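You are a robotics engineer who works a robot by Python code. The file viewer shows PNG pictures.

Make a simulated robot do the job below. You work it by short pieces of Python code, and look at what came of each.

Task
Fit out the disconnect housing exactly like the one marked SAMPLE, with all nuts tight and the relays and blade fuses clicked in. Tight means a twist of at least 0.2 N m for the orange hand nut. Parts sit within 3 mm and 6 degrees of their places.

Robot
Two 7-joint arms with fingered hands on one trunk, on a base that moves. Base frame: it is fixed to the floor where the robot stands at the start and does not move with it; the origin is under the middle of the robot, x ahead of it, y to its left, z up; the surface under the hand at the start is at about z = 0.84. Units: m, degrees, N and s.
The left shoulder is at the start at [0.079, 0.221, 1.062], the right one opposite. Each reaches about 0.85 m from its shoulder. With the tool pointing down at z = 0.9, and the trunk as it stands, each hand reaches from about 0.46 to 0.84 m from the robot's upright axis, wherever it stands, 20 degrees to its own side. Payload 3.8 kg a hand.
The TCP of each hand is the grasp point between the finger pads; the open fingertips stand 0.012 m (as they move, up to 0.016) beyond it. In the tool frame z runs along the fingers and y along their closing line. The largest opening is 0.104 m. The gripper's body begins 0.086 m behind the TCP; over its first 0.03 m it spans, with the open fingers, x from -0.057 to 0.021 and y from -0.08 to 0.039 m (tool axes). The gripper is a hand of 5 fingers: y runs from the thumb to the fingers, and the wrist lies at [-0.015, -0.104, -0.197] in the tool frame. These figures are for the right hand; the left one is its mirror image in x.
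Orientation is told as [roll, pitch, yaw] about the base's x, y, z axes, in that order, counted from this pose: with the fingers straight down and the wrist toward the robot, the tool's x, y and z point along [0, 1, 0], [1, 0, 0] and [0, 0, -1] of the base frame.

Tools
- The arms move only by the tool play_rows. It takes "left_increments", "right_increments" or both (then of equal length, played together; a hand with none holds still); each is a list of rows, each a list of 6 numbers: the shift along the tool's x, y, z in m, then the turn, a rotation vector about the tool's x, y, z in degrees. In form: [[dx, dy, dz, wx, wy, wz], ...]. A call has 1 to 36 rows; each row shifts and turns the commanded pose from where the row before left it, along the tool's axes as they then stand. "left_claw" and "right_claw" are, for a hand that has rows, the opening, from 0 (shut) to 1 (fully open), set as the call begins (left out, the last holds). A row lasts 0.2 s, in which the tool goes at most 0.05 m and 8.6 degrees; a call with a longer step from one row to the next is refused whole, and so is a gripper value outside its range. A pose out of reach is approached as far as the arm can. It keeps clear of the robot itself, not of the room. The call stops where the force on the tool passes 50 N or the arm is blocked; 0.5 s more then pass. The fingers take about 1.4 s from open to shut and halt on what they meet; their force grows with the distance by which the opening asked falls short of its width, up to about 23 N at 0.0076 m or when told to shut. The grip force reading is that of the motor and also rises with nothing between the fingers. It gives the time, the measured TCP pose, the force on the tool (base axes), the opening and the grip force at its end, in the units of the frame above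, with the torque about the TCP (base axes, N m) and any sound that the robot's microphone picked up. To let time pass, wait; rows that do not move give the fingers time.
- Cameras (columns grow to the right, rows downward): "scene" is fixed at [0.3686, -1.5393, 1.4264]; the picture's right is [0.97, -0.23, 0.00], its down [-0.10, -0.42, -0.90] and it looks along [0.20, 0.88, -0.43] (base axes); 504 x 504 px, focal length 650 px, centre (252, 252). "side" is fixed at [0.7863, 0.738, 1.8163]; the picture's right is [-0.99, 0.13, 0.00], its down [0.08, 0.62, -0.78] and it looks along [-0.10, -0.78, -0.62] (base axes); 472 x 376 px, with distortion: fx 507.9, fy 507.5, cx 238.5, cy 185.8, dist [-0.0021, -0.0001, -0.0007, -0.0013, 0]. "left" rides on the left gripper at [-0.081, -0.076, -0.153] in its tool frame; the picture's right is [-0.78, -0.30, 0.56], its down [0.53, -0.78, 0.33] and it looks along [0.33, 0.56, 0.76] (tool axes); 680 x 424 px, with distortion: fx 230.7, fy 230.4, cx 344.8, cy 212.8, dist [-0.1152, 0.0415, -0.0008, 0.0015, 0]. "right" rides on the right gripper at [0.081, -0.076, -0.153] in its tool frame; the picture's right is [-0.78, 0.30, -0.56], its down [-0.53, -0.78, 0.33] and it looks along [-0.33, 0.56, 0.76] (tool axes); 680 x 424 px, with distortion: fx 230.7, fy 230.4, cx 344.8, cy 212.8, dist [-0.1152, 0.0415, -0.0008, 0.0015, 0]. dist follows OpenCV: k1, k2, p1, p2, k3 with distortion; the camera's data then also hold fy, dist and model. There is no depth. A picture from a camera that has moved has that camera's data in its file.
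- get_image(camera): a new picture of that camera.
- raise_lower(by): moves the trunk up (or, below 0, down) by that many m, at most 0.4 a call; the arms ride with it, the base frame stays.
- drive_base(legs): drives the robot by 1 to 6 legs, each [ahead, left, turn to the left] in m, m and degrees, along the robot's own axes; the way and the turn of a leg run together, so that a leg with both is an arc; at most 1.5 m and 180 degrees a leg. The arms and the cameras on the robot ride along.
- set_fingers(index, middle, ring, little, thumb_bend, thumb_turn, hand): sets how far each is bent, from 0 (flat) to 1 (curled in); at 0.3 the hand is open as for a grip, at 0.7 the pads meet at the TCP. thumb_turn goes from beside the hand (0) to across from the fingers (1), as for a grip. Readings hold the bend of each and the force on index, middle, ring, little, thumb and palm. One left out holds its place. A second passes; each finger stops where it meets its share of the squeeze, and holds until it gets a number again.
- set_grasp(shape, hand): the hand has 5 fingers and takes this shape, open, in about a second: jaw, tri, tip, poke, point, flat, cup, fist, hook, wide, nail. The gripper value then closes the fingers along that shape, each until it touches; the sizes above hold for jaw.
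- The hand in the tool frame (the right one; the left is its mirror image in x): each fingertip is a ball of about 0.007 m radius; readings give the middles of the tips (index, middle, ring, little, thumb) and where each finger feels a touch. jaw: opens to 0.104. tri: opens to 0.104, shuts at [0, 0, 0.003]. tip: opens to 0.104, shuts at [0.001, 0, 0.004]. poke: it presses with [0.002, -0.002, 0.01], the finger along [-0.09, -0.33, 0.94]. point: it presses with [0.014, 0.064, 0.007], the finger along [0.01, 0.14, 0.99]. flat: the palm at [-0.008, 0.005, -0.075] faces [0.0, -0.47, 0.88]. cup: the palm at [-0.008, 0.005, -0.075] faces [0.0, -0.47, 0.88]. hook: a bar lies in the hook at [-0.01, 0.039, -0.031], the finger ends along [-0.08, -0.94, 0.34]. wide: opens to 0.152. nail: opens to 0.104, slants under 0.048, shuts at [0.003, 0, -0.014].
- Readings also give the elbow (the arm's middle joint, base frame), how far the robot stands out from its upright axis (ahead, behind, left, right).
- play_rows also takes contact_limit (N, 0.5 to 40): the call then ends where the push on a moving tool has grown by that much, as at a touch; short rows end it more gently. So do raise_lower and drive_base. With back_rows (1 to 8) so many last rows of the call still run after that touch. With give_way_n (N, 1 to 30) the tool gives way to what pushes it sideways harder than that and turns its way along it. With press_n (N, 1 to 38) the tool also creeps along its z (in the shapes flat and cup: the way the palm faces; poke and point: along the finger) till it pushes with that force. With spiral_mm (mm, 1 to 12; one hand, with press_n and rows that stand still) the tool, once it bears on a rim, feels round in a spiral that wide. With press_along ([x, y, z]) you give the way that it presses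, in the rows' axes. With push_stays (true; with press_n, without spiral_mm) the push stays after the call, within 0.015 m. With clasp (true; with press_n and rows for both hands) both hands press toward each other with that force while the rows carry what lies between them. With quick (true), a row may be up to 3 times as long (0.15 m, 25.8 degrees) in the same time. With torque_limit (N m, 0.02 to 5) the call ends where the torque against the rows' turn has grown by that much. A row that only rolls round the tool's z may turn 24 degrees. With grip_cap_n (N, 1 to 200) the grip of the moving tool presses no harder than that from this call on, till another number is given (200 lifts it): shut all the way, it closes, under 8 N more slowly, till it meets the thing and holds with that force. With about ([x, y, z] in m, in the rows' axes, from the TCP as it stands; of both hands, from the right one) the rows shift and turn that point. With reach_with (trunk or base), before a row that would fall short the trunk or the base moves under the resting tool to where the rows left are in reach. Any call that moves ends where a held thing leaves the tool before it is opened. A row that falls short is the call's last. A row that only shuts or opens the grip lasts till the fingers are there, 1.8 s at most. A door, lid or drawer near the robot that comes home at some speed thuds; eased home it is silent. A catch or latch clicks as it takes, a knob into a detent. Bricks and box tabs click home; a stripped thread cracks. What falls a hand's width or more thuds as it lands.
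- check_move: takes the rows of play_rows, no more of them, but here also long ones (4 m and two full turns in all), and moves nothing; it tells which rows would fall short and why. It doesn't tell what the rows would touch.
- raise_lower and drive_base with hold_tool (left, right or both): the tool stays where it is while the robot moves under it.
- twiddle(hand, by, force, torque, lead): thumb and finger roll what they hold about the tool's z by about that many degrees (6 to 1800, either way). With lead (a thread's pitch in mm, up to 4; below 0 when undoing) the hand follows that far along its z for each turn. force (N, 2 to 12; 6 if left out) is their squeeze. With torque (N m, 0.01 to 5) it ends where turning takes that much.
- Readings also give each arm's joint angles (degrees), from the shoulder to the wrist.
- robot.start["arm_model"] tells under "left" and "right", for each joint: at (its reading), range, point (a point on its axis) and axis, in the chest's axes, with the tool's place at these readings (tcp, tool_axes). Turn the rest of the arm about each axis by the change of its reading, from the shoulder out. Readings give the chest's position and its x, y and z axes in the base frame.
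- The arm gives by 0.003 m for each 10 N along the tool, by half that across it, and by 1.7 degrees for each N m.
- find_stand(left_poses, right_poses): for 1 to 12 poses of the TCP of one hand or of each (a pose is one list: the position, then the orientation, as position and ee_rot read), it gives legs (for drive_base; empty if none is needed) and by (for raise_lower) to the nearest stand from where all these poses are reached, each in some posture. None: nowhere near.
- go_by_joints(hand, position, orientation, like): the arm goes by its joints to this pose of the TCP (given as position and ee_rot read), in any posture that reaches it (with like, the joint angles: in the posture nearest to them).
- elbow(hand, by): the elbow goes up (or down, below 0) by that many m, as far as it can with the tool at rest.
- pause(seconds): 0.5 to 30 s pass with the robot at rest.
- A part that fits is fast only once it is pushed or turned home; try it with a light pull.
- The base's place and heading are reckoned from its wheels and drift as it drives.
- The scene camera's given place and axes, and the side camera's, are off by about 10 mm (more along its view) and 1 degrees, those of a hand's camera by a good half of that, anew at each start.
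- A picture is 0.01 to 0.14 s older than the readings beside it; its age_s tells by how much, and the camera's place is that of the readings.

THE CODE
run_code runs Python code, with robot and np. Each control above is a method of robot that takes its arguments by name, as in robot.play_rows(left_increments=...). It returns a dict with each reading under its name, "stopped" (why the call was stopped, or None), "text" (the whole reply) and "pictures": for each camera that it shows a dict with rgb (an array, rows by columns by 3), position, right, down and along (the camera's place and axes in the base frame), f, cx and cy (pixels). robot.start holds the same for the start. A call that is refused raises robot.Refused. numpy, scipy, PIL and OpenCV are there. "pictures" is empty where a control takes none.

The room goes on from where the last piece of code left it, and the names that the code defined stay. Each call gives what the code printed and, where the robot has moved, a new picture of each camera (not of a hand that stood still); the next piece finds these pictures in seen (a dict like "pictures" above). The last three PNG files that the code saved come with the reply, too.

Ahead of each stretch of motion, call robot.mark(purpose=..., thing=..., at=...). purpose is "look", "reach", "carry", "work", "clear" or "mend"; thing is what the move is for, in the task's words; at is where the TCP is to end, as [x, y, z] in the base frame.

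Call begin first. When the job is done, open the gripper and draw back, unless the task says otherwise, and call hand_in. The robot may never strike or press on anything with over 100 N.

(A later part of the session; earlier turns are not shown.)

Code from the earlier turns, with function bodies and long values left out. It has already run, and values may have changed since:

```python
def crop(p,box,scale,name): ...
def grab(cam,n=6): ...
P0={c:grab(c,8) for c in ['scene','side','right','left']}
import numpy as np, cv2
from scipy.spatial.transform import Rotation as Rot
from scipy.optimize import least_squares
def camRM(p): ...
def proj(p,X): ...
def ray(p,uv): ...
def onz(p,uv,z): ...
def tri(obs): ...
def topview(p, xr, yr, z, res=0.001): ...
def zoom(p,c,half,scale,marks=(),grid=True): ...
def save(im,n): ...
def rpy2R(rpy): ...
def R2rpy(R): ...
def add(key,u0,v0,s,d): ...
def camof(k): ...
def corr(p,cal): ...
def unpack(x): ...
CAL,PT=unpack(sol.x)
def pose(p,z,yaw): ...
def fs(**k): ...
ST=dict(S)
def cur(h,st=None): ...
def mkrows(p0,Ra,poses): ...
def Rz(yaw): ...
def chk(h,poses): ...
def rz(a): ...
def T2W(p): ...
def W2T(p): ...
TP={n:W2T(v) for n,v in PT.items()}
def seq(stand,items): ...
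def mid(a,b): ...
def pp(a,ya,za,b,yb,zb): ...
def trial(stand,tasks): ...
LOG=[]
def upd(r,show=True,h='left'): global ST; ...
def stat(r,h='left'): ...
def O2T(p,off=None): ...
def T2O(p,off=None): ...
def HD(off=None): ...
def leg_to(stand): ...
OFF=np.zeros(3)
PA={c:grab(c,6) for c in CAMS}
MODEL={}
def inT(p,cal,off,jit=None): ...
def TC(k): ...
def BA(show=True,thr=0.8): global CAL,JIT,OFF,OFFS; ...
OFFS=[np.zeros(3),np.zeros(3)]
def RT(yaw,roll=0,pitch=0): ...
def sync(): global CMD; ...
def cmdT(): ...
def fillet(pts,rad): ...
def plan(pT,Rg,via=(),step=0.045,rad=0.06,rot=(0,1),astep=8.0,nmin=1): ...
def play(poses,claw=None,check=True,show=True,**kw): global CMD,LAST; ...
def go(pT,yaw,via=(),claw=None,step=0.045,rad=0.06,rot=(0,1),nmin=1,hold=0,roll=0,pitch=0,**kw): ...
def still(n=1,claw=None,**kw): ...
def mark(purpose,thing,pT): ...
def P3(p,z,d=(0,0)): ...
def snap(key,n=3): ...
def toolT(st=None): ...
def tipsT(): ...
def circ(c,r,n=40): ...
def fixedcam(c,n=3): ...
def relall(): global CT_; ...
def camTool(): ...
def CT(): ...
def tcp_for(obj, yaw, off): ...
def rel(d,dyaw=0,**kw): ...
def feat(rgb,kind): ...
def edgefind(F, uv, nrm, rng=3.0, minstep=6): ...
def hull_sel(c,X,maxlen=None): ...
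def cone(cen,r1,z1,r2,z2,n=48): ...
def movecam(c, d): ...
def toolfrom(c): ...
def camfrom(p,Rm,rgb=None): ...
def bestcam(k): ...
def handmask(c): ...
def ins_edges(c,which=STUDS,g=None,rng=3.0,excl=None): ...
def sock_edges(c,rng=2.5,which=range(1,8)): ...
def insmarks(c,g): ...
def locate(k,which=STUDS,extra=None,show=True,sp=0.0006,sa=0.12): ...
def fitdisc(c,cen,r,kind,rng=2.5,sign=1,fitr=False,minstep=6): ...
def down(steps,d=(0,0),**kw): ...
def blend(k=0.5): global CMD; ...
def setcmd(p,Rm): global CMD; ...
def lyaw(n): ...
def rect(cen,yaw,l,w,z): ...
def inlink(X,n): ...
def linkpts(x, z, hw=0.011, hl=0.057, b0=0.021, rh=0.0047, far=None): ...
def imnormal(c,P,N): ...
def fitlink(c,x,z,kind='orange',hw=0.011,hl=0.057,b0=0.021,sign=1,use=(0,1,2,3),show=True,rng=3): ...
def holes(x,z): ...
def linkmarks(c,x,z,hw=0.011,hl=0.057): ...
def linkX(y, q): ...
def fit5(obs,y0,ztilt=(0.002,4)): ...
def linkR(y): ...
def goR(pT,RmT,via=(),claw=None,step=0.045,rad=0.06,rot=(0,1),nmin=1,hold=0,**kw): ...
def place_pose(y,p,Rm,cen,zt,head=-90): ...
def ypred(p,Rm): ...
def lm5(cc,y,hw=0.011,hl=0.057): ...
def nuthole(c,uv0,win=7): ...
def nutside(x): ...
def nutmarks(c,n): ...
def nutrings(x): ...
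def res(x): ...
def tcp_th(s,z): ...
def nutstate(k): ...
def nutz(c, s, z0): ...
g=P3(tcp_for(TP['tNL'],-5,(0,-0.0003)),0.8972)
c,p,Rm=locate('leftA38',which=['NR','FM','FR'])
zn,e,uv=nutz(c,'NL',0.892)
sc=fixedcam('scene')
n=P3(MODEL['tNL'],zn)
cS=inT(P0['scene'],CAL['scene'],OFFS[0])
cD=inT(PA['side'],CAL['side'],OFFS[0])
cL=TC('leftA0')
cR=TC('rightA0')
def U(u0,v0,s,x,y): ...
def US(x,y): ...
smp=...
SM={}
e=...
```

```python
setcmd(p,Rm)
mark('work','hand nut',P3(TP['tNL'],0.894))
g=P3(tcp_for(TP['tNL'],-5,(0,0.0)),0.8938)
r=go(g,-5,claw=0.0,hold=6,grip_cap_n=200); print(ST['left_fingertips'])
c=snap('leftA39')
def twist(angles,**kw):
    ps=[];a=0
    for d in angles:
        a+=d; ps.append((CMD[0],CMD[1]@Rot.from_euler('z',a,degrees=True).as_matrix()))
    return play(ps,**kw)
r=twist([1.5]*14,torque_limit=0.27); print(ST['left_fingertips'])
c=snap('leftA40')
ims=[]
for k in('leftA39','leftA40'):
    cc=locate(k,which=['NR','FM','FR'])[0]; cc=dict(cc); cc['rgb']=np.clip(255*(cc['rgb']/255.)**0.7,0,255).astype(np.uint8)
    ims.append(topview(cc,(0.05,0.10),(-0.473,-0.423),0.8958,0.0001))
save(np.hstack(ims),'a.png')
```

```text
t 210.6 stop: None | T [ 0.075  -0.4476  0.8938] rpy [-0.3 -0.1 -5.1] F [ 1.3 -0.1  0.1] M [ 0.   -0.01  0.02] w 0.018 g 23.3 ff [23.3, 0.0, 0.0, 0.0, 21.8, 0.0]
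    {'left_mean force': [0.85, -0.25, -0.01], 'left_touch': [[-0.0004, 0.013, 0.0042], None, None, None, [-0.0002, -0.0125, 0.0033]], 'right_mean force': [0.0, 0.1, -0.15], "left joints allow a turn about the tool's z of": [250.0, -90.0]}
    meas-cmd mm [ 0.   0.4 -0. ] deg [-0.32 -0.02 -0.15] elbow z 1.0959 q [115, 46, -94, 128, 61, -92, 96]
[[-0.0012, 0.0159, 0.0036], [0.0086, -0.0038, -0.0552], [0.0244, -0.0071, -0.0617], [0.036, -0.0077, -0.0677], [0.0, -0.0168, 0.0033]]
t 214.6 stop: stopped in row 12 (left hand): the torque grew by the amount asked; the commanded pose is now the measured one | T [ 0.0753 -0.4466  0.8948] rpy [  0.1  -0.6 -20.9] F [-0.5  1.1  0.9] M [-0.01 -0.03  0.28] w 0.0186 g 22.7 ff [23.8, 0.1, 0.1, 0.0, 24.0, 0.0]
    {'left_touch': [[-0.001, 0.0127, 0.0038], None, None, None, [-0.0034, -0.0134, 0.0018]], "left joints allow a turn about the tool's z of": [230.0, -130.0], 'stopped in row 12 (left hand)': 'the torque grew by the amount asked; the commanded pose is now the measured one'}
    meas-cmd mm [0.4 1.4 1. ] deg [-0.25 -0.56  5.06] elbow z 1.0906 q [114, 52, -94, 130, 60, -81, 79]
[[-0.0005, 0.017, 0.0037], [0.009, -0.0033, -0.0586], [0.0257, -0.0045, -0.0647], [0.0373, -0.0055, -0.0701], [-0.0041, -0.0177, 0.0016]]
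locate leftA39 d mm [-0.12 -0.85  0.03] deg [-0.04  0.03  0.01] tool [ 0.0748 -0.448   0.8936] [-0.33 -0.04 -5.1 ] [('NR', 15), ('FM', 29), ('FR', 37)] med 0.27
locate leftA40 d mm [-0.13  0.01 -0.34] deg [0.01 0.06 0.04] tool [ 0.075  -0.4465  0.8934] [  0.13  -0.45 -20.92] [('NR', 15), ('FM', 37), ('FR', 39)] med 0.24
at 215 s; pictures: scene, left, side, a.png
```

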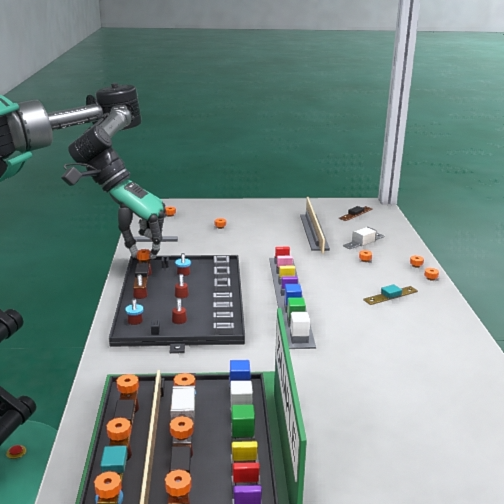

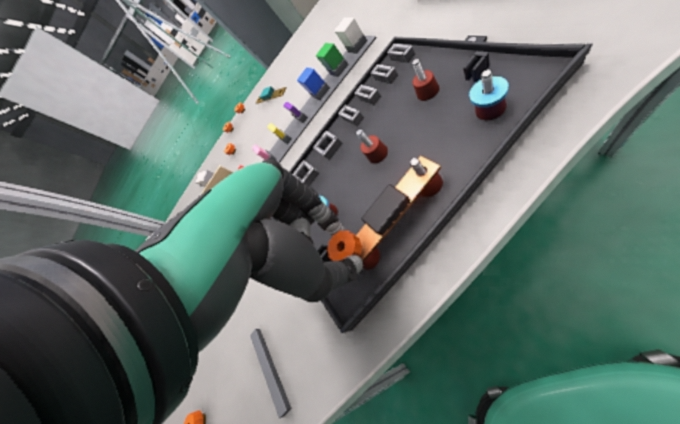

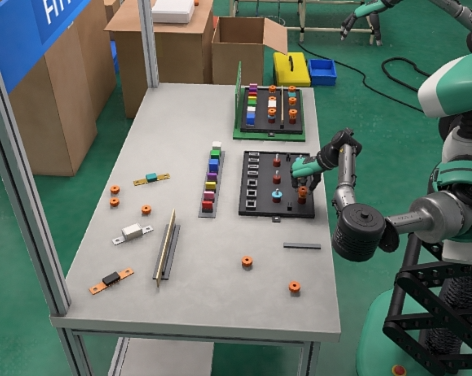

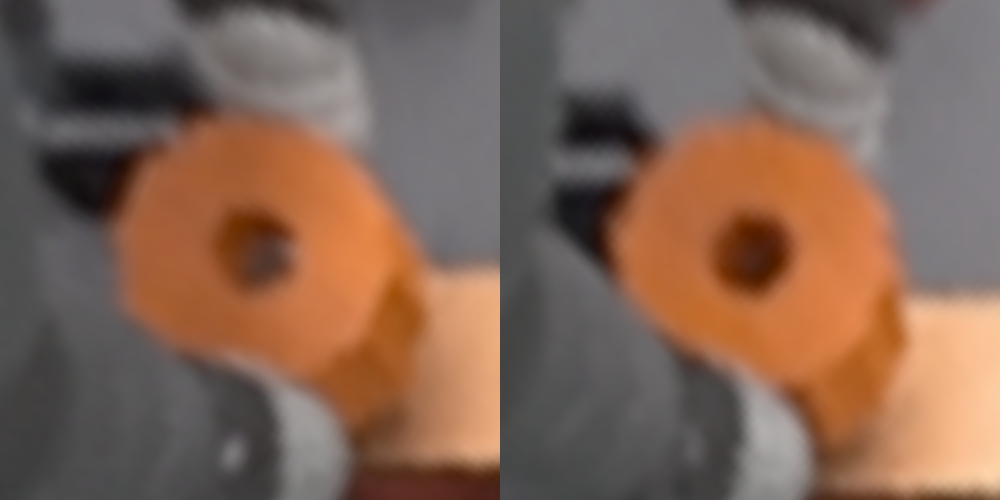

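```python
p=cmdT()[0]
mark('clear','hand nut',P3(p,0.98))
r=still(2,claw=0.4,show=False)
r=go([0.11,-0.42,0.99],-25,via=[P3(p,0.96)],rad=0.04,step=0.035,rot=(0.3,1))
x,y,h=ST['robot x, y, heading']; B=O2T([x,y,0]); hb=h-HD(); print(B,hb)
ims=[]
for k in('leftA7','leftA17'):
    c=bestcam(k); mk=[]
    for z,r_ in((0.06,0.32),(0.27,0.27)):
        X=circ(P3(B,z),r_,90); X=X[((X-c['position'])@c['along'])>0.2]; uv=proj(c,X); mk+=[u for u in uv]
    ims.append(zoom(c,(540,260),(140,164),3,mk))
save(np.hstack(ims),'a.png')
c7=bestcam('leftA7'); c17=bestcam('leftA17')
for z in(0.0,0.05,0.1): print('leg foot',z,onz(c7,np.array([490,360.]),z),onz(c17,np.array([474,299.]),z))
```

```text
t 217.6 stop: None | T [ 0.1121 -0.4211  0.9897] rpy [ -0.3   0.4 -25.5] F [-0.   0.2 -0.6] M [ 0.02 -0.01  0.02] w 0.0413 g 0.0 ff [0.0, 0.1, 0.0, 0.0, 0.0, 0.0]
    {"left joints allow a turn about the tool's z of": [200.0, -140.0]}
    meas-cmd mm [ 2.1 -1.1 -0.3] deg [-0.01  0.5  -0.54] elbow z 1.1158 q [120, 57, -85, 121, 76, -82, 60]
[-0.4152 -0.382   0.    ] -19.744872951257477
leg foot 0.0 [ 0.0621 -0.0431  0.    ] [ 0.0463 -0.0388  0.    ]
leg foot 0.05 [ 0.0569 -0.0508  0.05  ] [ 0.0418 -0.0393  0.05  ]
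leg foot 0.1 [ 0.0517 -0.0585  0.1   ] [ 0.0372 -0.0397  0.1   ]
at 218 s; pictures: scene, left, side, a.png
```

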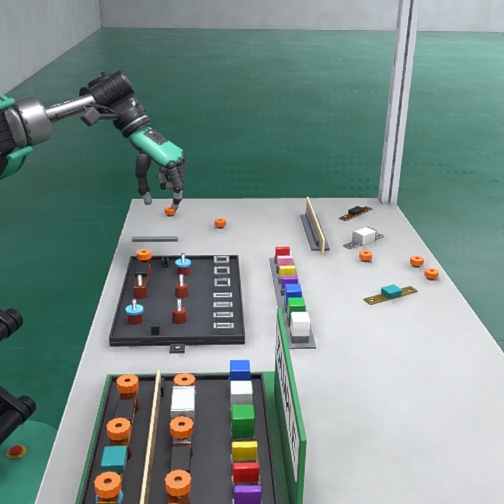

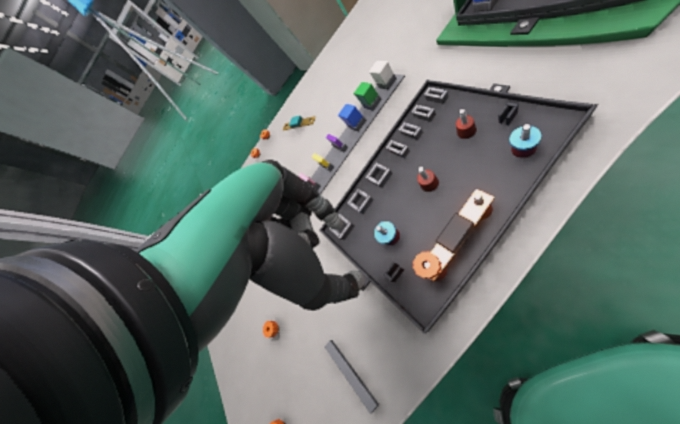

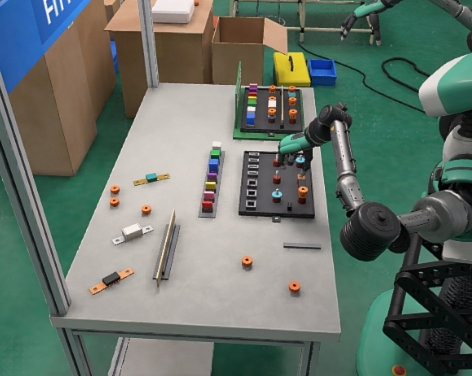

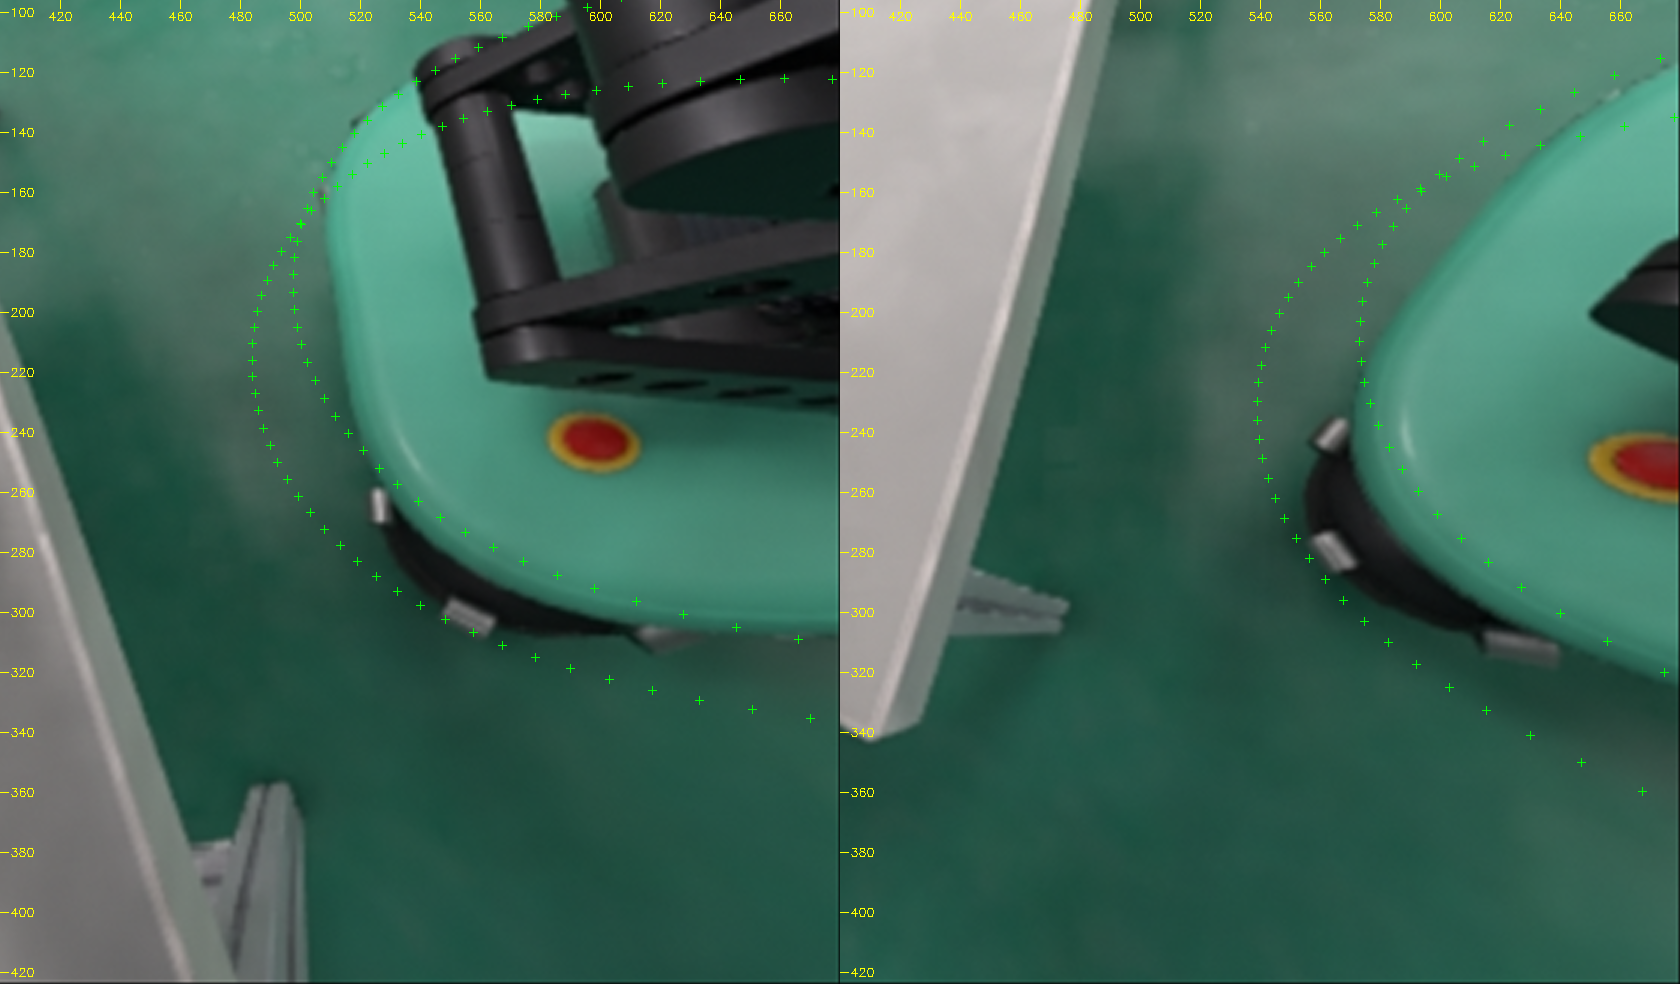

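```python
sync()
def trial2(stand,tasks,start=None):
    x,y,h=ST['robot x, y, heading']; out={}
    for n,it in tasks.items():
        poses=[(rz(h)@q+[x,y,0],rz(h)@R) for q,R in seq(stand,it)]
        t=robot.check_move(left_increments=mkrows(CMD[0],CMD[1],poses))['text'].split('\n')[0]
        out[n]='ok' if 'every row' in t else t[22:150]
    print(stand,out)
def pp2(a,ya,za,b,yb,zb,via=(0.2,-0.45)): return [(via,0.98,-40),(a,0.95,ya),(a,za,ya),(a,0.93,ya),(b,0.93,yb),(b,zb,yb),(b,0.93,yb-20)]
tB={'K2':pp2(TP['K2'],-47,0.852,mid('tFM','tFR'),0,0.88),'WH':pp2(TP['WH'],-53,0.857,mid('tFM','tFL'),0,0.89),'TE':pp2(TP['TE'],-65,0.852,mid('tNM','tNR'),0,0.885),
 'n6':pp2(TP['n6'],-25,0.854,TP['tNR'],-5,0.893),'n5':pp2(TP['n5'],-25,0.854,TP['tFR'],-5,0.893),'n4':pp2(TP['n4'],-20,0.854,TP['tFM'],0,0.893),'FL':pp2(TP['n4'],-20,0.854,TP['tFL'],0,0.893),
 'white':pp2(TP['white'],0,0.88,TP['S2'],0,0.885),'pink':pp2(TP['pink'],0,0.875,TP['S7'],0,0.88),'red':pp2(TP['red'],0,0.875,TP['S5'],0,0.88),'blue':pp2(TP['blue'],0,0.88,TP['S1'],0,0.885)}
for st in [(-0.245,-0.24,-60),(-0.255,-0.24,-60),(-0.265,-0.24,-60),(-0.245,-0.22,-60),(-0.245,-0.26,-60)]: trial2(st,tB)
```

```text
(-0.245, -0.24, -60) {'K2': 'ok', 'WH': 'ok', 'TE': 'ok', 'n6': 'ok', 'n5': 'ok', 'n4': 'ok', 'FL': 'hort: row 6, 7 (row 6: joint 4, 6 at its end (1 is at the shoulder); short by 0.025 m and 0.0 degrees; the last pose is in reach', 'white': 'ok', 'pink': 'ok', 'red': 'ok', 'blue': 'hort: row 6, 7 (row 6: joint 4, 6 at its end (1 is at the shoulder); short by 0.034 m and 0.0 degrees; the last pose is in reach'}
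(-0.255, -0.24, -60) {'K2': 'ok', 'WH': 'ok', 'TE': 'ok', 'n6': 'ok', 'n5': 'ok', 'n4': 'ok', 'FL': 'hort: row 6, 7 (row 6: joint 4 at its end (1 is at the shoulder); short by 0.013 m and 0.0 degrees; the last pose is in reach wi', 'white': 'ok', 'pink': 'ok', 'red': 'ok', 'blue': 'hort: row 7 (row 7: joint 4 at its end (1 is at the shoulder); short by 0.044 m and 20.0 degrees; the last pose is in reach with'}
(-0.265, -0.24, -60) {'K2': 'ok', 'WH': 'ok', 'TE': 'ok', 'n6': 'hort: row 2 (row 2: the arm is stretched; short by 0.004 m and 0.0 degrees; another posture of the arm reaches the last pose; wi', 'n5': 'ok', 'n4': 'ok', 'FL': 'hort: row 7 (row 7: joint 4 at its end (1 is at the shoulder); short by 0.037 m and 20.0 degrees; the last pose is in reach with', 'white': 'ok', 'pink': 'ok', 'red': 'ok', 'blue': 'hort: row 7 (row 7: joint 4 at its end (1 is at the shoulder); short by 0.029 m and 14.0 degrees; the last pose is in reach with'}
(-0.245, -0.22, -60) {'K2': 'ok', 'WH': 'ok', 'TE': 'ok', 'n6': 'ok', 'n5': 'ok', 'n4': 'ok', 'FL': 'hort: row 7 (row 7: joint 4 at its end (1 is at the shoulder); short by 0.017 m and 10.0 degrees; the last pose is in reach with', 'white': 'ok', 'pink': 'ok', 'red': 'ok', 'blue': 'hort: row 7 (row 7: joint 4 at its end (1 is at the shoulder); short by 0.022 m and 10.0 degrees; the last pose is in reach with'}
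(-0.245, -0.26, -60) {'K2': 'hort: row 1, 2 (row 1: joint 4 at its end (1 is at the shoulder); short by 0.024 m and 3.0 degrees; another posture of the arm r', 'WH': 'hort: row 1, 7 (row 1: joint 4 at its end (1 is at the shoulder); short by 0.024 m and 3.0 degrees; the last pose is in reach wi', 'TE': 'hort: row 1 (row 1: joint 4 at its end (1 is at the shoulder); short by 0.024 m and 3.0 degrees; another posture of the arm reac', 'n6': 'hort: row 1 (row 1: joint 4 at its end (1 is at the shoulder); short by 0.024 m and 3.0 degrees; another posture of the arm reac', 'n5': 'hort: row 1 (row 1: joint 4 at its end (1 is at the shoulder); short by 0.024 m and 3.0 degrees; another posture of the arm reac', 'n4': 'hort: row 1 (row 1: joint 4 at its end (1 is at the shoulder); short by 0.024 m and 3.0 degrees; another posture of the arm reac', 'FL': 'hort: row 1, 5, 6, 7 (row 1: joint 4 at its end (1 is at the shoulder); short by 0.024 m and 3.0 degrees; the last pose is in re', 'white': 'hort: row 1 (row 1: joint 4 at its end (1 is at the shoulder); short by 0.024 m and 3.0 degrees; another posture of the arm reac', 'pink': 'hort: row 1 (row 1: joint 4 at its end (1 is at the shoulder); short by 0.024 m and 3.0 degrees; another posture of the arm reac', 'red': 'hort: row 1, 2 (row 1: joint 4 at its end (1 is at the shoulder); short by 0.024 m and 3.0 degrees; another posture of the arm r', 'blue': 'hort: row 1, 5, 6, 7 (row 1: joint 4 at its end (1 is at the shoulder); short by 0.024 m and 3.0 degrees; the last pose is in re'}
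at 218 s; pictures: scene, side
```

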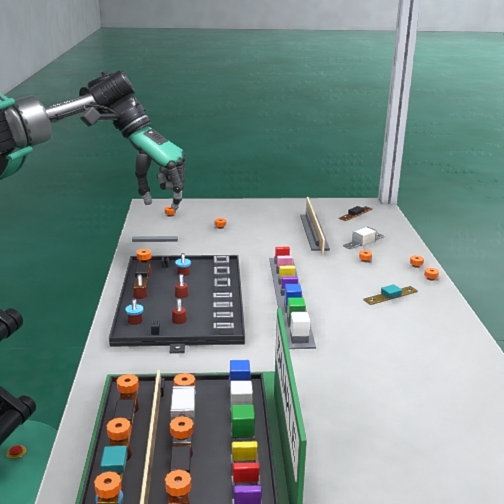

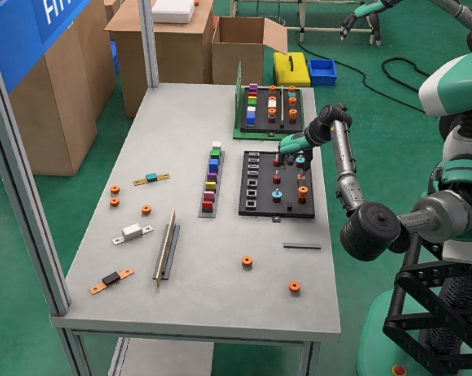

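```python
standB=(-0.25,-0.225,-60.5)
lg=leg_to(standB); print(lg)
mark('reach','black link',P3(TP['K2'],0.853))
r=upd(robot.drive_base(legs=[lg],contact_limit=15)); print(ST['robot x, y, heading'])
OFFS.append(OFF.copy()); OFF=OFFS[-1]; sync()
c=snap('leftB0'); c=bestcam('leftB0')
save(zoom(c,(380,260),(150,130),4,[proj(c,TP[n]) for n in TP if n[0] in 'tS' and n!='tNL']),'a.png')
```

```text
[0.02571348413298773, 0.2313784463142191, -40.755127048742516]
t 223.9 stop: None | T [ 0.1137 -0.6104  0.9887] rpy [ -0.2   0.3 -67. ] F [ 0.6 -0.2 -0.4] M [0.01 0.02 0.01] w 0.0413 g 0.0 ff [0.1, 0.0, 0.0, 0.0, 0.0, 0.1]
[0.165, -0.097, -71.5]
at 224 s; pictures: scene, right, left, side, a.png
```

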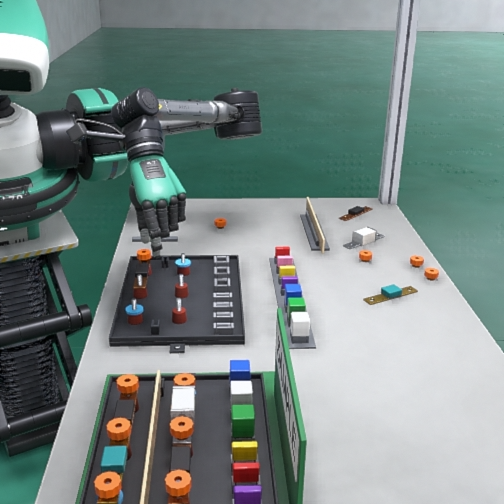

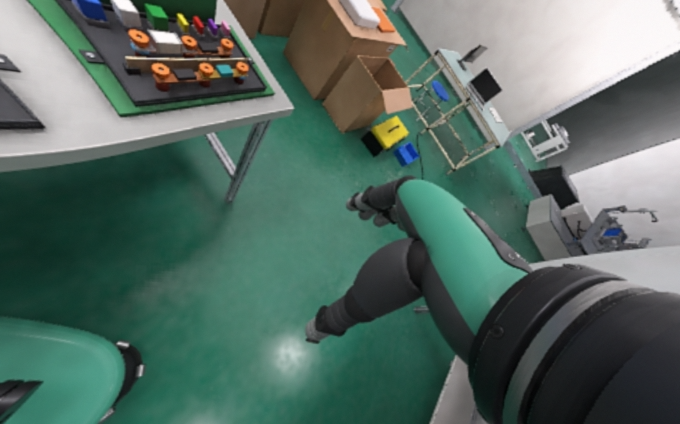

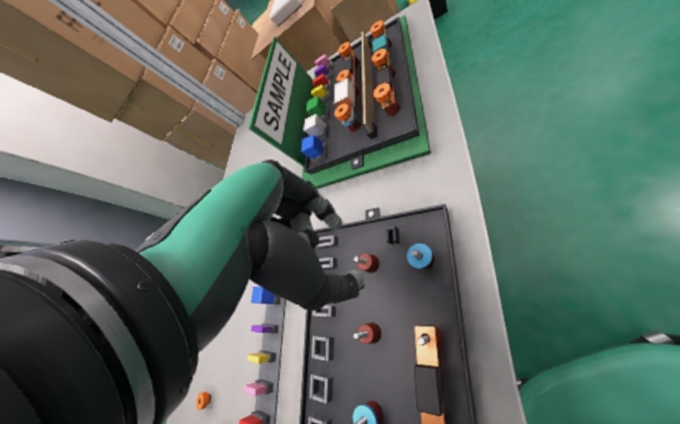

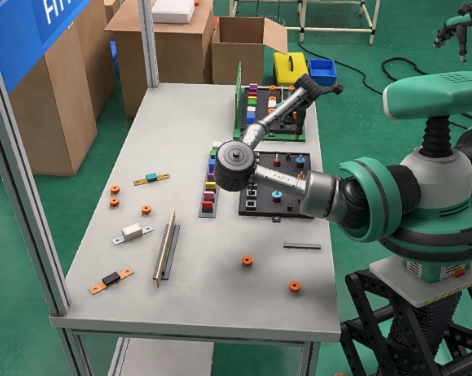

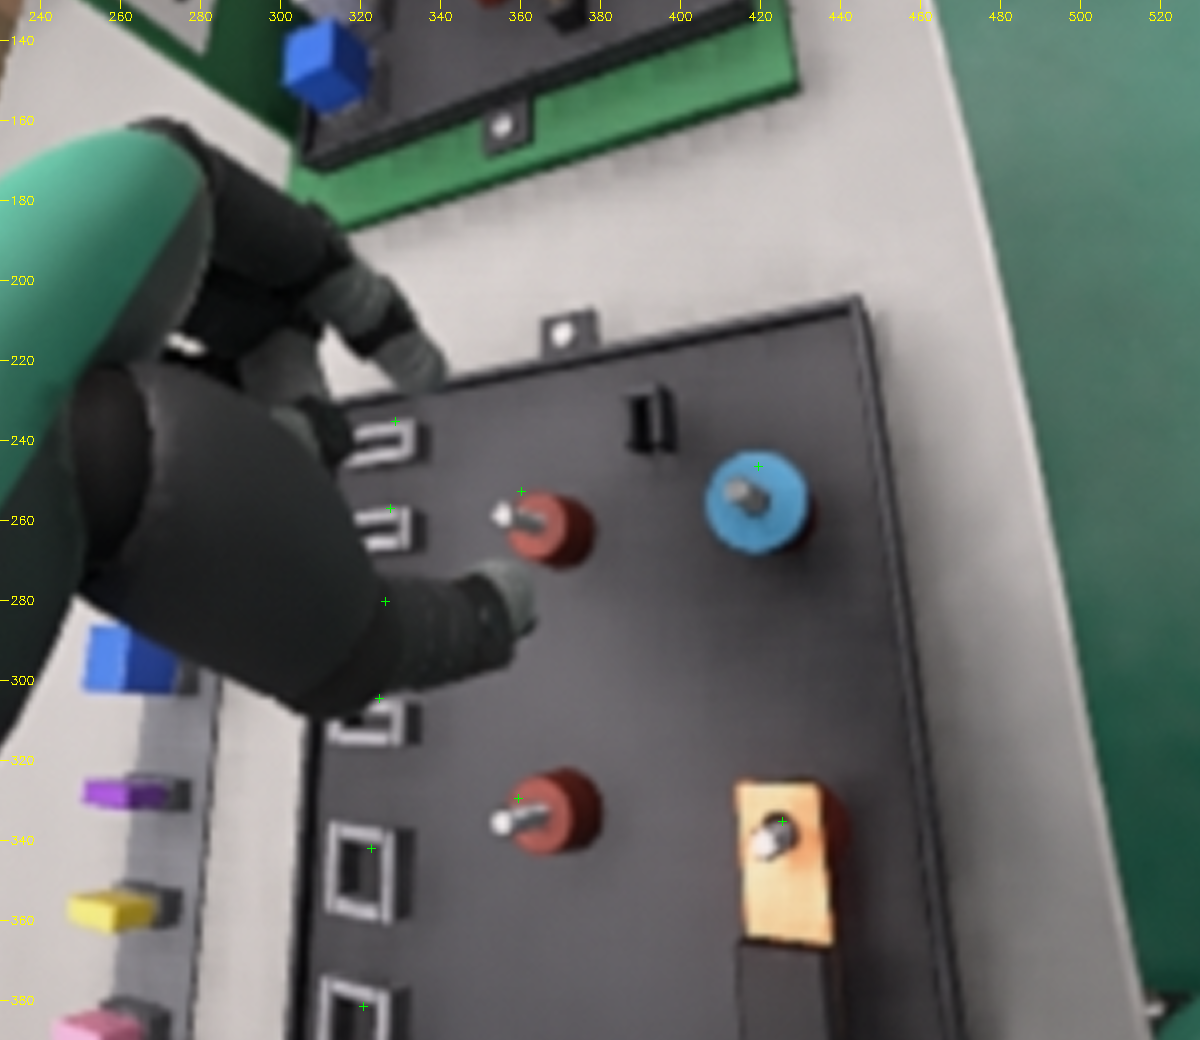

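```python
TP['smpScrew']=SM['screw']
def register(k,pts):
    global OFF
    def res(o):
        OFFS[-1]=o; cc=bestcam(k); return np.concatenate([proj(cc,TP[n])-uv for n,uv in pts.items()])
    s=least_squares(res,OFFS[-1].copy(),x_scale=[1e-3,1e-3,0.2]); OFFS[-1]=s.x; OFF=OFFS[-1]; print('OFF',OFF,'res',s.fun.round(1))
register('leftB0',{n:U(230,130,4,*xy) for n,xy in dict(tFR=(502,515),tFM=(501,823),tNR=(737,490),tNM=(766,845),scR=(562,334),S3=(361,873),smpScrew=(502,126)).items()})
c,p,Rm=locate('leftB0',which=['FM','FR']); setcmd(p,Rm)
x,y,h=ST['robot x, y, heading']; print('base',O2T([x,y,0]),h-HD())
sc=fixedcam('scene'); sd=fixedcam('side')
save(np.hstack([zoom(sc,(75,320),(50,50),6),zoom(sd,(362,325),(50,50),6)]),'a.png')
```

```text
OFF [-0.0029 -0.0141 -1.9117] res [ 0.4  0.1  0.6  0.1 -0.1 -0.2 -0.5 -0.2  0.1  0.2 -0.3  0.   0.1  0.2]
locate leftB0 d mm [-0.2   0.46 -0.22] deg [0.03 0.02 0.03] tool [ 0.1069 -0.6163  0.9876] [ -0.16   0.38 -68.11] [('FM', 31), ('FR', 25)] med 0.15
base [-0.2532 -0.2258  0.    ] -62.41168611371718
at 224 s; pictures: a.png
```

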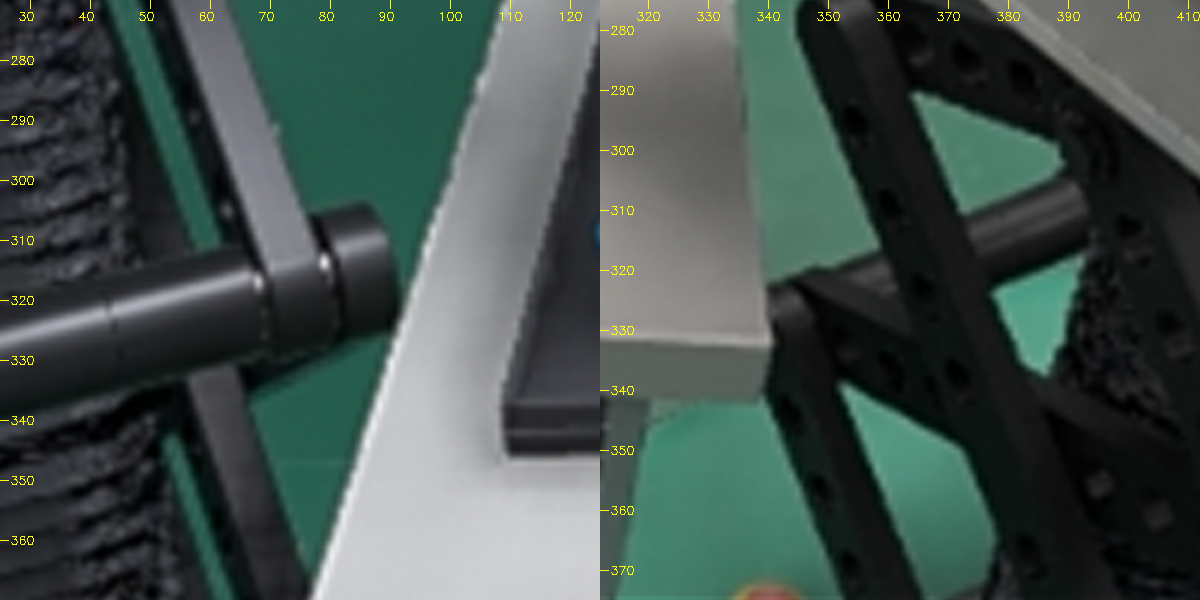

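```python
print('post',onz(sc,np.array([379,203.]),0.84),onz(sc,np.array([396,203.5]),0.84))
y2=lyaw('K2')-90; print(y2,TP['K2'])
mark('reach','black link',P3(TP['K2'],0.853))
r=upd(robot.set_grasp(shape='tri',hand='left'),False)
g=P3(TP['K2'],0.872)
r=go(g,y2,via=[[0.38,-0.40,0.97],P3(g,0.94)],rad=0.09,step=0.048,rot=(0.1,0.85),hold=1,claw=0.38)
c=snap('leftB1'); c=bestcam('leftB1'); p,Rm=toolfrom(c)
x0=[TP['K2'][0],TP['K2'][1],lyaw('K2')+180]
save(zoom(c,(365,252),(75,50),8,linkmarks(c,x0,0.8432)),'a.png')
```

```text
post [ 0.6363 -0.0482  0.84  ] [ 0.6796 -0.0526  0.84  ]
-47.17362605763279 [ 0.562  -0.1157  0.843 ]
t 228.9 stop: None | T [ 0.5626 -0.1151  0.8739] rpy [ -0.1   0.2 -47. ] F [-0.4 -0.6 -0.8] M [0.02 0.01 0.01] w 0.0397 g 0.0 ff [0.1, 0.0, 0.1, 0.1, 0.1, 0.0]
    {"left joints allow a turn about the tool's z of": [40.0, -160.0]}
    meas-cmd mm [0.6 0.6 1.9] deg [0.11 0.19 0.16] elbow z 1.0286 q [121, 116, -93, 67, 100, -68, -36]
at 229 s; pictures: scene, left, side, a.png
```

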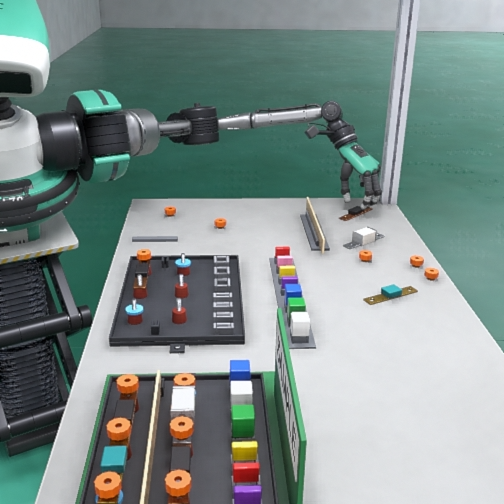

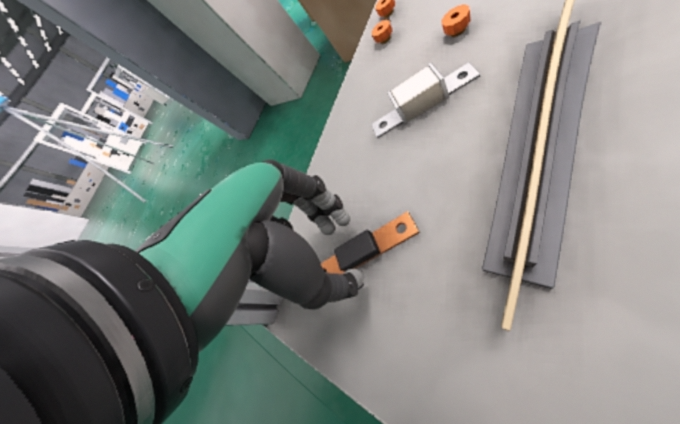

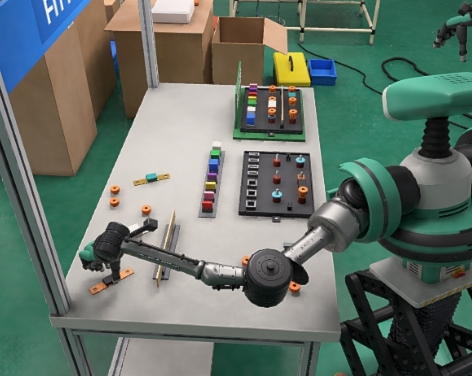

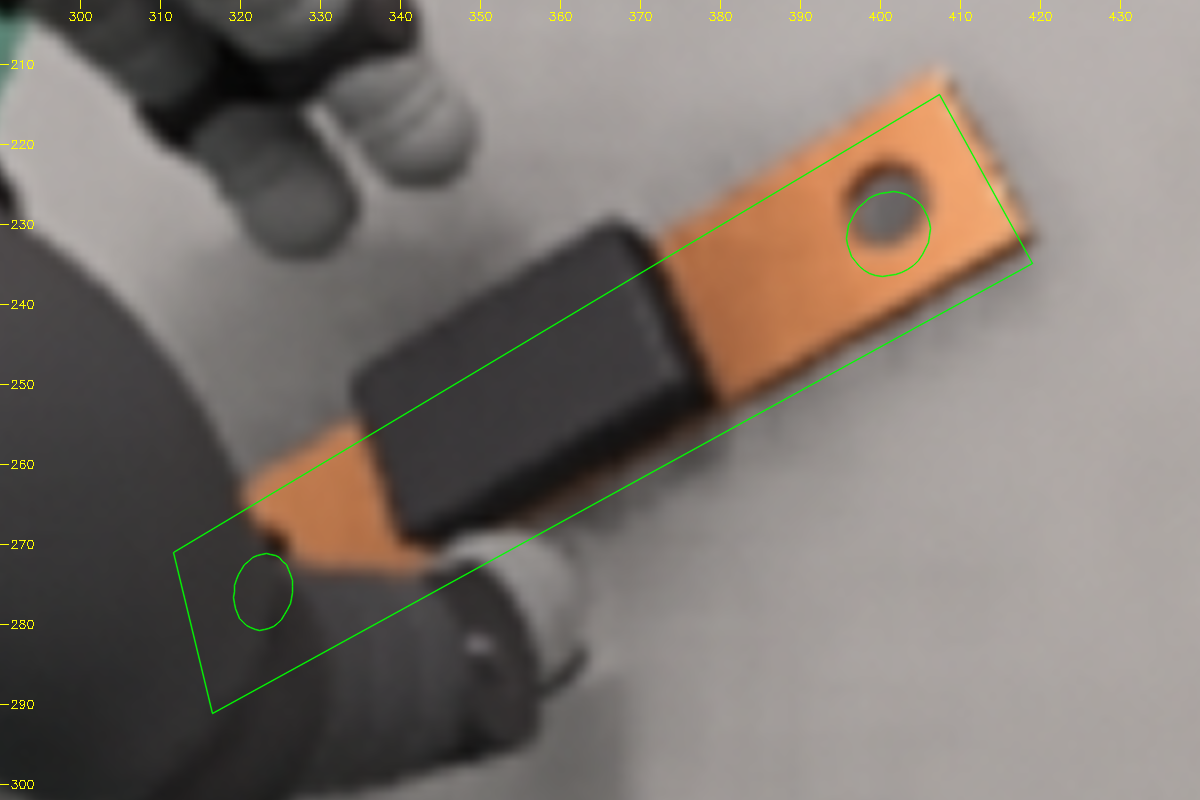

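```python
h0=onz(c,np.array([400.7,227.5]),0.8432); ax=rz(x0[2])@[0.045,0,0]
x=fitlink(c,[h0[0]-ax[0],h0[1]-ax[1],x0[2]],0.8432)
print('pred',x0)
for n in('n4','n5'): print(n,TP[n],onz(c,nuthole(c,proj(c,TP[n])+[0,-2],win=5),0.857))
save(zoom(c,(425,72),(65,70),7,[proj(c,TP[n]) for n in('WHa','WHb','n4','n5','n6')]),'a.png')
setcmd(p,Rm)
y2=x[2]+90 if x[2]<0 else x[2]-270
g=P3(tcp_for(x,y2,(0.0,-0.0005)),0.853); print(y2)
r=go(g,y2,via=[P3(g,0.863)],step=0.007,rad=0.005,hold=2)
c=snap('leftB2'); ct=dict(CT()); ct['rgb']=c['rgb']
print(onz(CT(),np.array([390.5,224.3]),0.0097))
save(zoom(c,(360,240),(60,40),8,[proj(CT(),rect([0.0,-0.0005],180,0.114,0.022,0.0097)),proj(CT(),circ([-0.045,-0.0005,0.0097],0.0047))]),'b.png')
```

```text
link [  0.5631  -0.1187 222.5838] grow mm [-0.04 -0.01  0.34] n [22, 22, 13, 24] edge slopes [(np.float64(0.06), np.float64(0.011)), (np.float64(0.02), np.float64(-0.0109))] med 0.24
pred [np.float64(0.5620213590385819), np.float64(-0.11567850689528356), np.float64(222.8263739423672)]
n4 [ 0.5275 -0.379   0.8565] [ 0.5286 -0.384   0.857 ]
n5 [ 0.6288 -0.4069  0.8564] [ 0.6301 -0.4131  0.857 ]
-47.416170912095936
t 229.9 stop: None | T [ 0.5634 -0.1191  0.8528] rpy [  0.    0.1 -47.6] F [ 0.5 -0.5 -0.1] M [ 0.05  0.02 -0.03] w 0.0397 g 0.1 ff [0.0, 0.1, 0.0, 0.0, 0.0, 0.1]
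    {'left_mean force': [0.25, -0.2, -0.59], 'right_mean force': [-0.04, -0.4, 0.08], "left joints allow a turn about the tool's z of": [40.0, -160.0]}
    meas-cmd mm [-0.1 -0.  -0.2] deg [ 0.08  0.06 -0.2 ] elbow z 1.0191 q [125, 117, -98, 67, 99, -66, -38]
[-0.0441 -0.0003  0.0097]
at 230 s; pictures: scene, left, side, a.png, b.png
```

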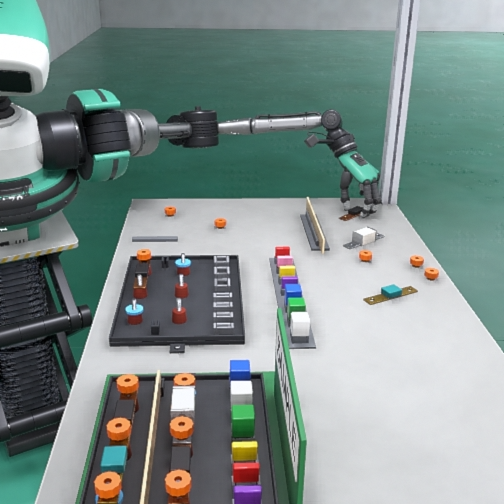

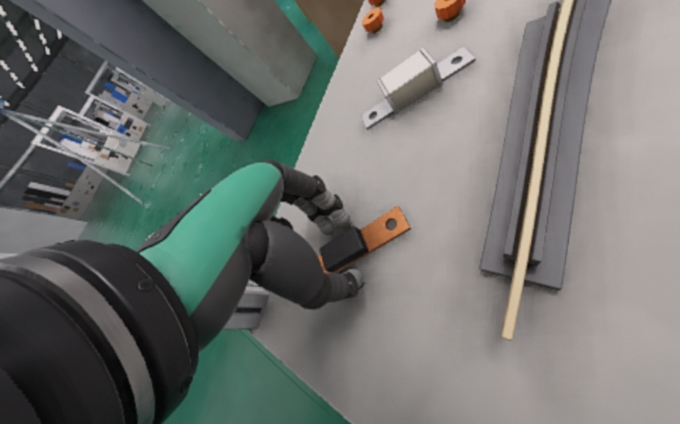

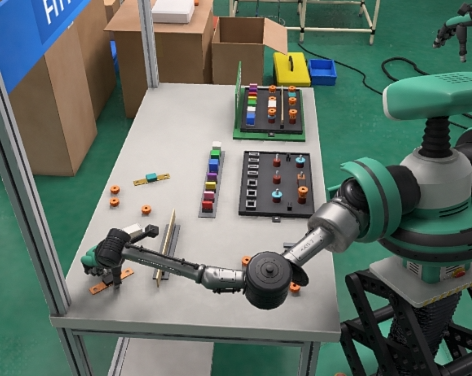

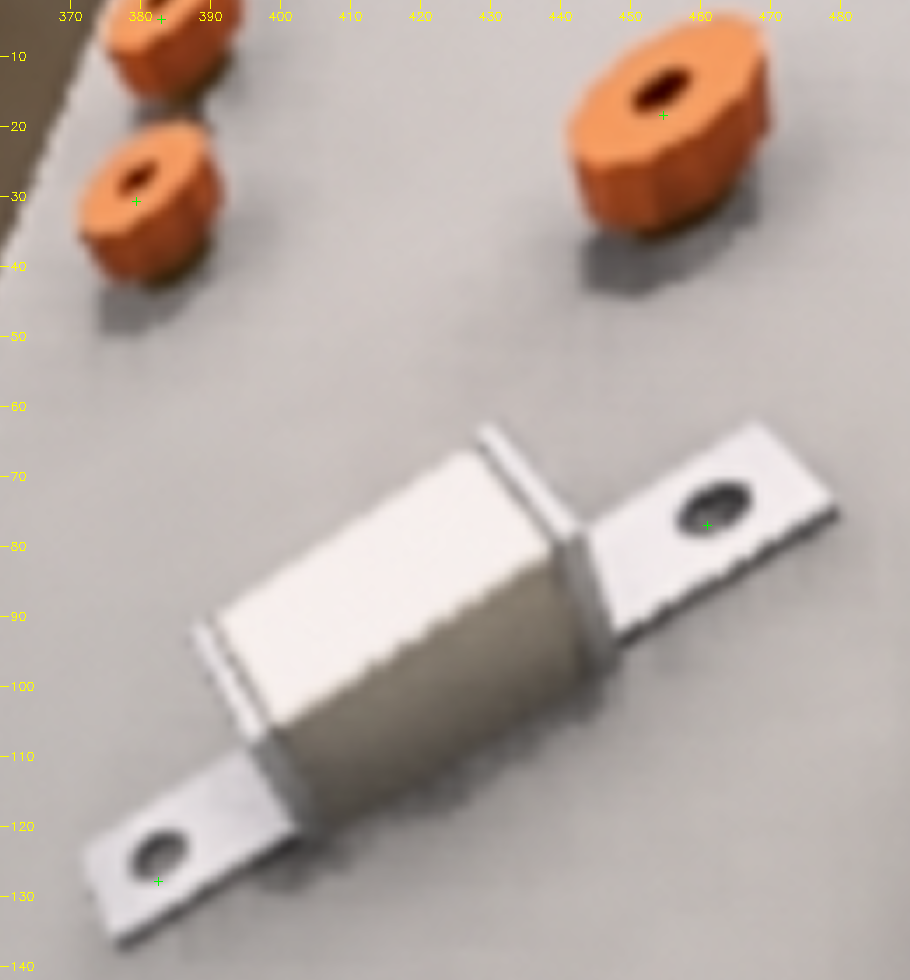

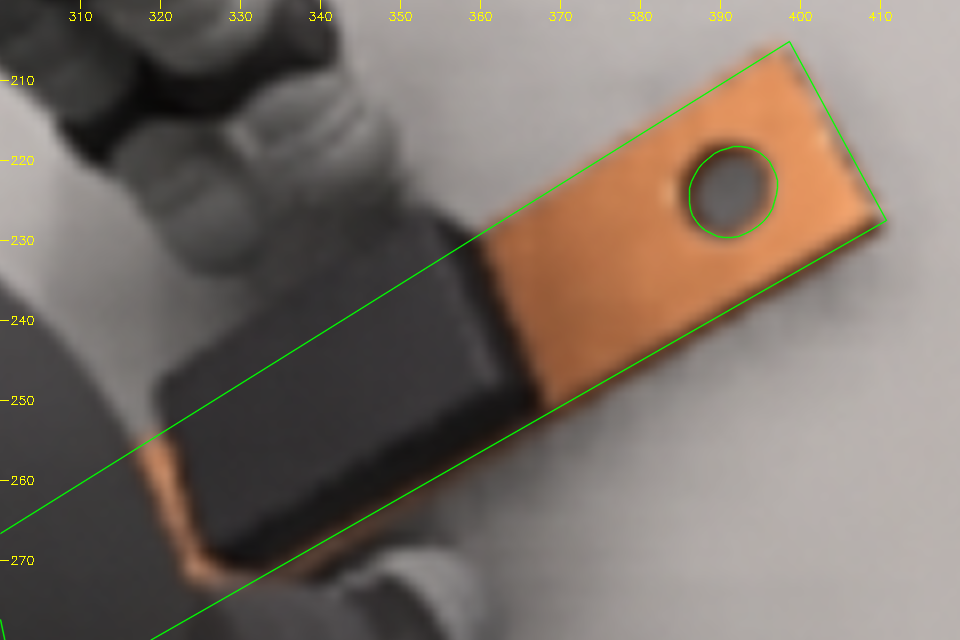

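```python
r=still(5,claw=0.0,grip_cap_n=12); print(ST['left_fingertips'])
c=snap('leftB3'); assert ST['left_width']>0.014
p=cmdT()[0]
g=np.array([0.151,-0.583,0.912])
mark('carry','black link',P3(g,0.882))
r=go(g,0,via=[P3(p,0.935),[0.33,-0.45,0.94],P3(g,0.935)],rad=0.05,step=0.036,rot=(0.2,0.9),hold=1); print(ST['left_fingertips'])
c=snap('leftB4'); c,p,Rm=locate('leftB4',which=['FR','NR','NM'],sp=0.001)
zl=p[2]-0.0097
x=fitlink(c,[p[0],p[1],-90],zl); y=np.array([x[0],x[1],zl,x[2],0])
sc=fixedcam('scene'); sd=fixedcam('side')
def show3(y,hw=0.011,name='a.png',stud=None):
    uc=proj(sc,y[:3]); ud=proj(sd,linkX(y,[-0.035,0,0]))
    ims=[zoom(c,(381,232),(34,28),12,lm5(c,y,hw)+([proj(c,circ(TP['t'+stud],0.004))] if stud else [])),zoom(sc,uc,(12,21),16,lm5(sc,y,hw)),zoom(sc,uc,(12,21),16),zoom(sd,ud,(9,14),24,lm5(sd,y,hw))]
    save(np.hstack(ims),name); print('scene crop origin',np.round(uc)-[12,21],'side',np.round(ud)-[9,14])
show3(y,stud='FR')
```

```text
t 232.4 stop: None | T [ 0.5632 -0.1189  0.8527] rpy [  0.    0.1 -47.6] F [-0.2 -0.  -0.5] M [-0.01 -0.   -0.02] w 0.0185 g 11.9 ff [6.0, 4.3, 0.1, 0.0, 10.5, 0.1]
    {'left_mean force': [0.03, 0.06, 0.08], 'left_touch': [[-0.0084, 0.0104, 0.0037], [0.0082, 0.0109, 0.0023], None, None, [0.0003, -0.0122, 0.0029]], 'right_mean force': [0.11, 0.09, -0.08], "left joints allow a turn about the tool's z of": [40.0, -160.0]}
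    meas-cmd mm [-0.2  0.2 -0.3] deg [ 0.08  0.06 -0.2 ] elbow z 1.0191 q [125, 117, -98, 67, 99, -66, -38]
[[-0.0095, 0.015, 0.0041], [0.0083, 0.0157, 0.0029], [0.0241, -0.0056, -0.0652], [0.0363, -0.0072, -0.07], [-0.0001, -0.0182, 0.0031]]
t 237.4 stop: None | T [ 0.1491 -0.5816  0.9113] rpy [-0.2  0.  -0.3] F [-0.1  0.2 -0.3] M [ 0.03 -0.02  0.02] w 0.019 g 11.8 ff [6.3, 4.2, 0.0, 0.1, 10.5, 0.0]
    {'left_touch': [[-0.0089, 0.0106, 0.0048], [0.009, 0.01, 0.0032], None, None, [-0.0013, -0.0118, 0.0033]], "left joints allow a turn about the tool's z of": [280.0, -70.0]}
    meas-cmd mm [-1.9  1.4 -0.7] deg [-0.2   0.03 -0.31] elbow z 1.1337 q [124, 45, -104, 117, 75, -109, 129]
[[-0.0095, 0.015, 0.0041], [0.0093, 0.015, 0.0035], [0.0254, -0.0041, -0.0661], [0.037, -0.0057, -0.0698], [-0.001, -0.0181, 0.0032]]
locate leftB4 d mm [-0.11  1.08  0.96] deg [0.01 0.01 0.06] tool [ 0.1488 -0.5811  0.9114] [-0.17  0.02 -0.21] [('FR', 35), ('NM', 33)] med 0.27
link [  0.1481  -0.5808 -90.125 ] grow mm [0.73 0.72 0.97] n [22, 16, 9, 24] edge slopes [(np.float64(1.57), np.float64(0.0117)), (np.float64(-2.0), np.float64(-0.0116))] med 0.92
scene crop origin [166. 259.] side [269. 152.]
at 237 s; pictures: scene, left, side
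```

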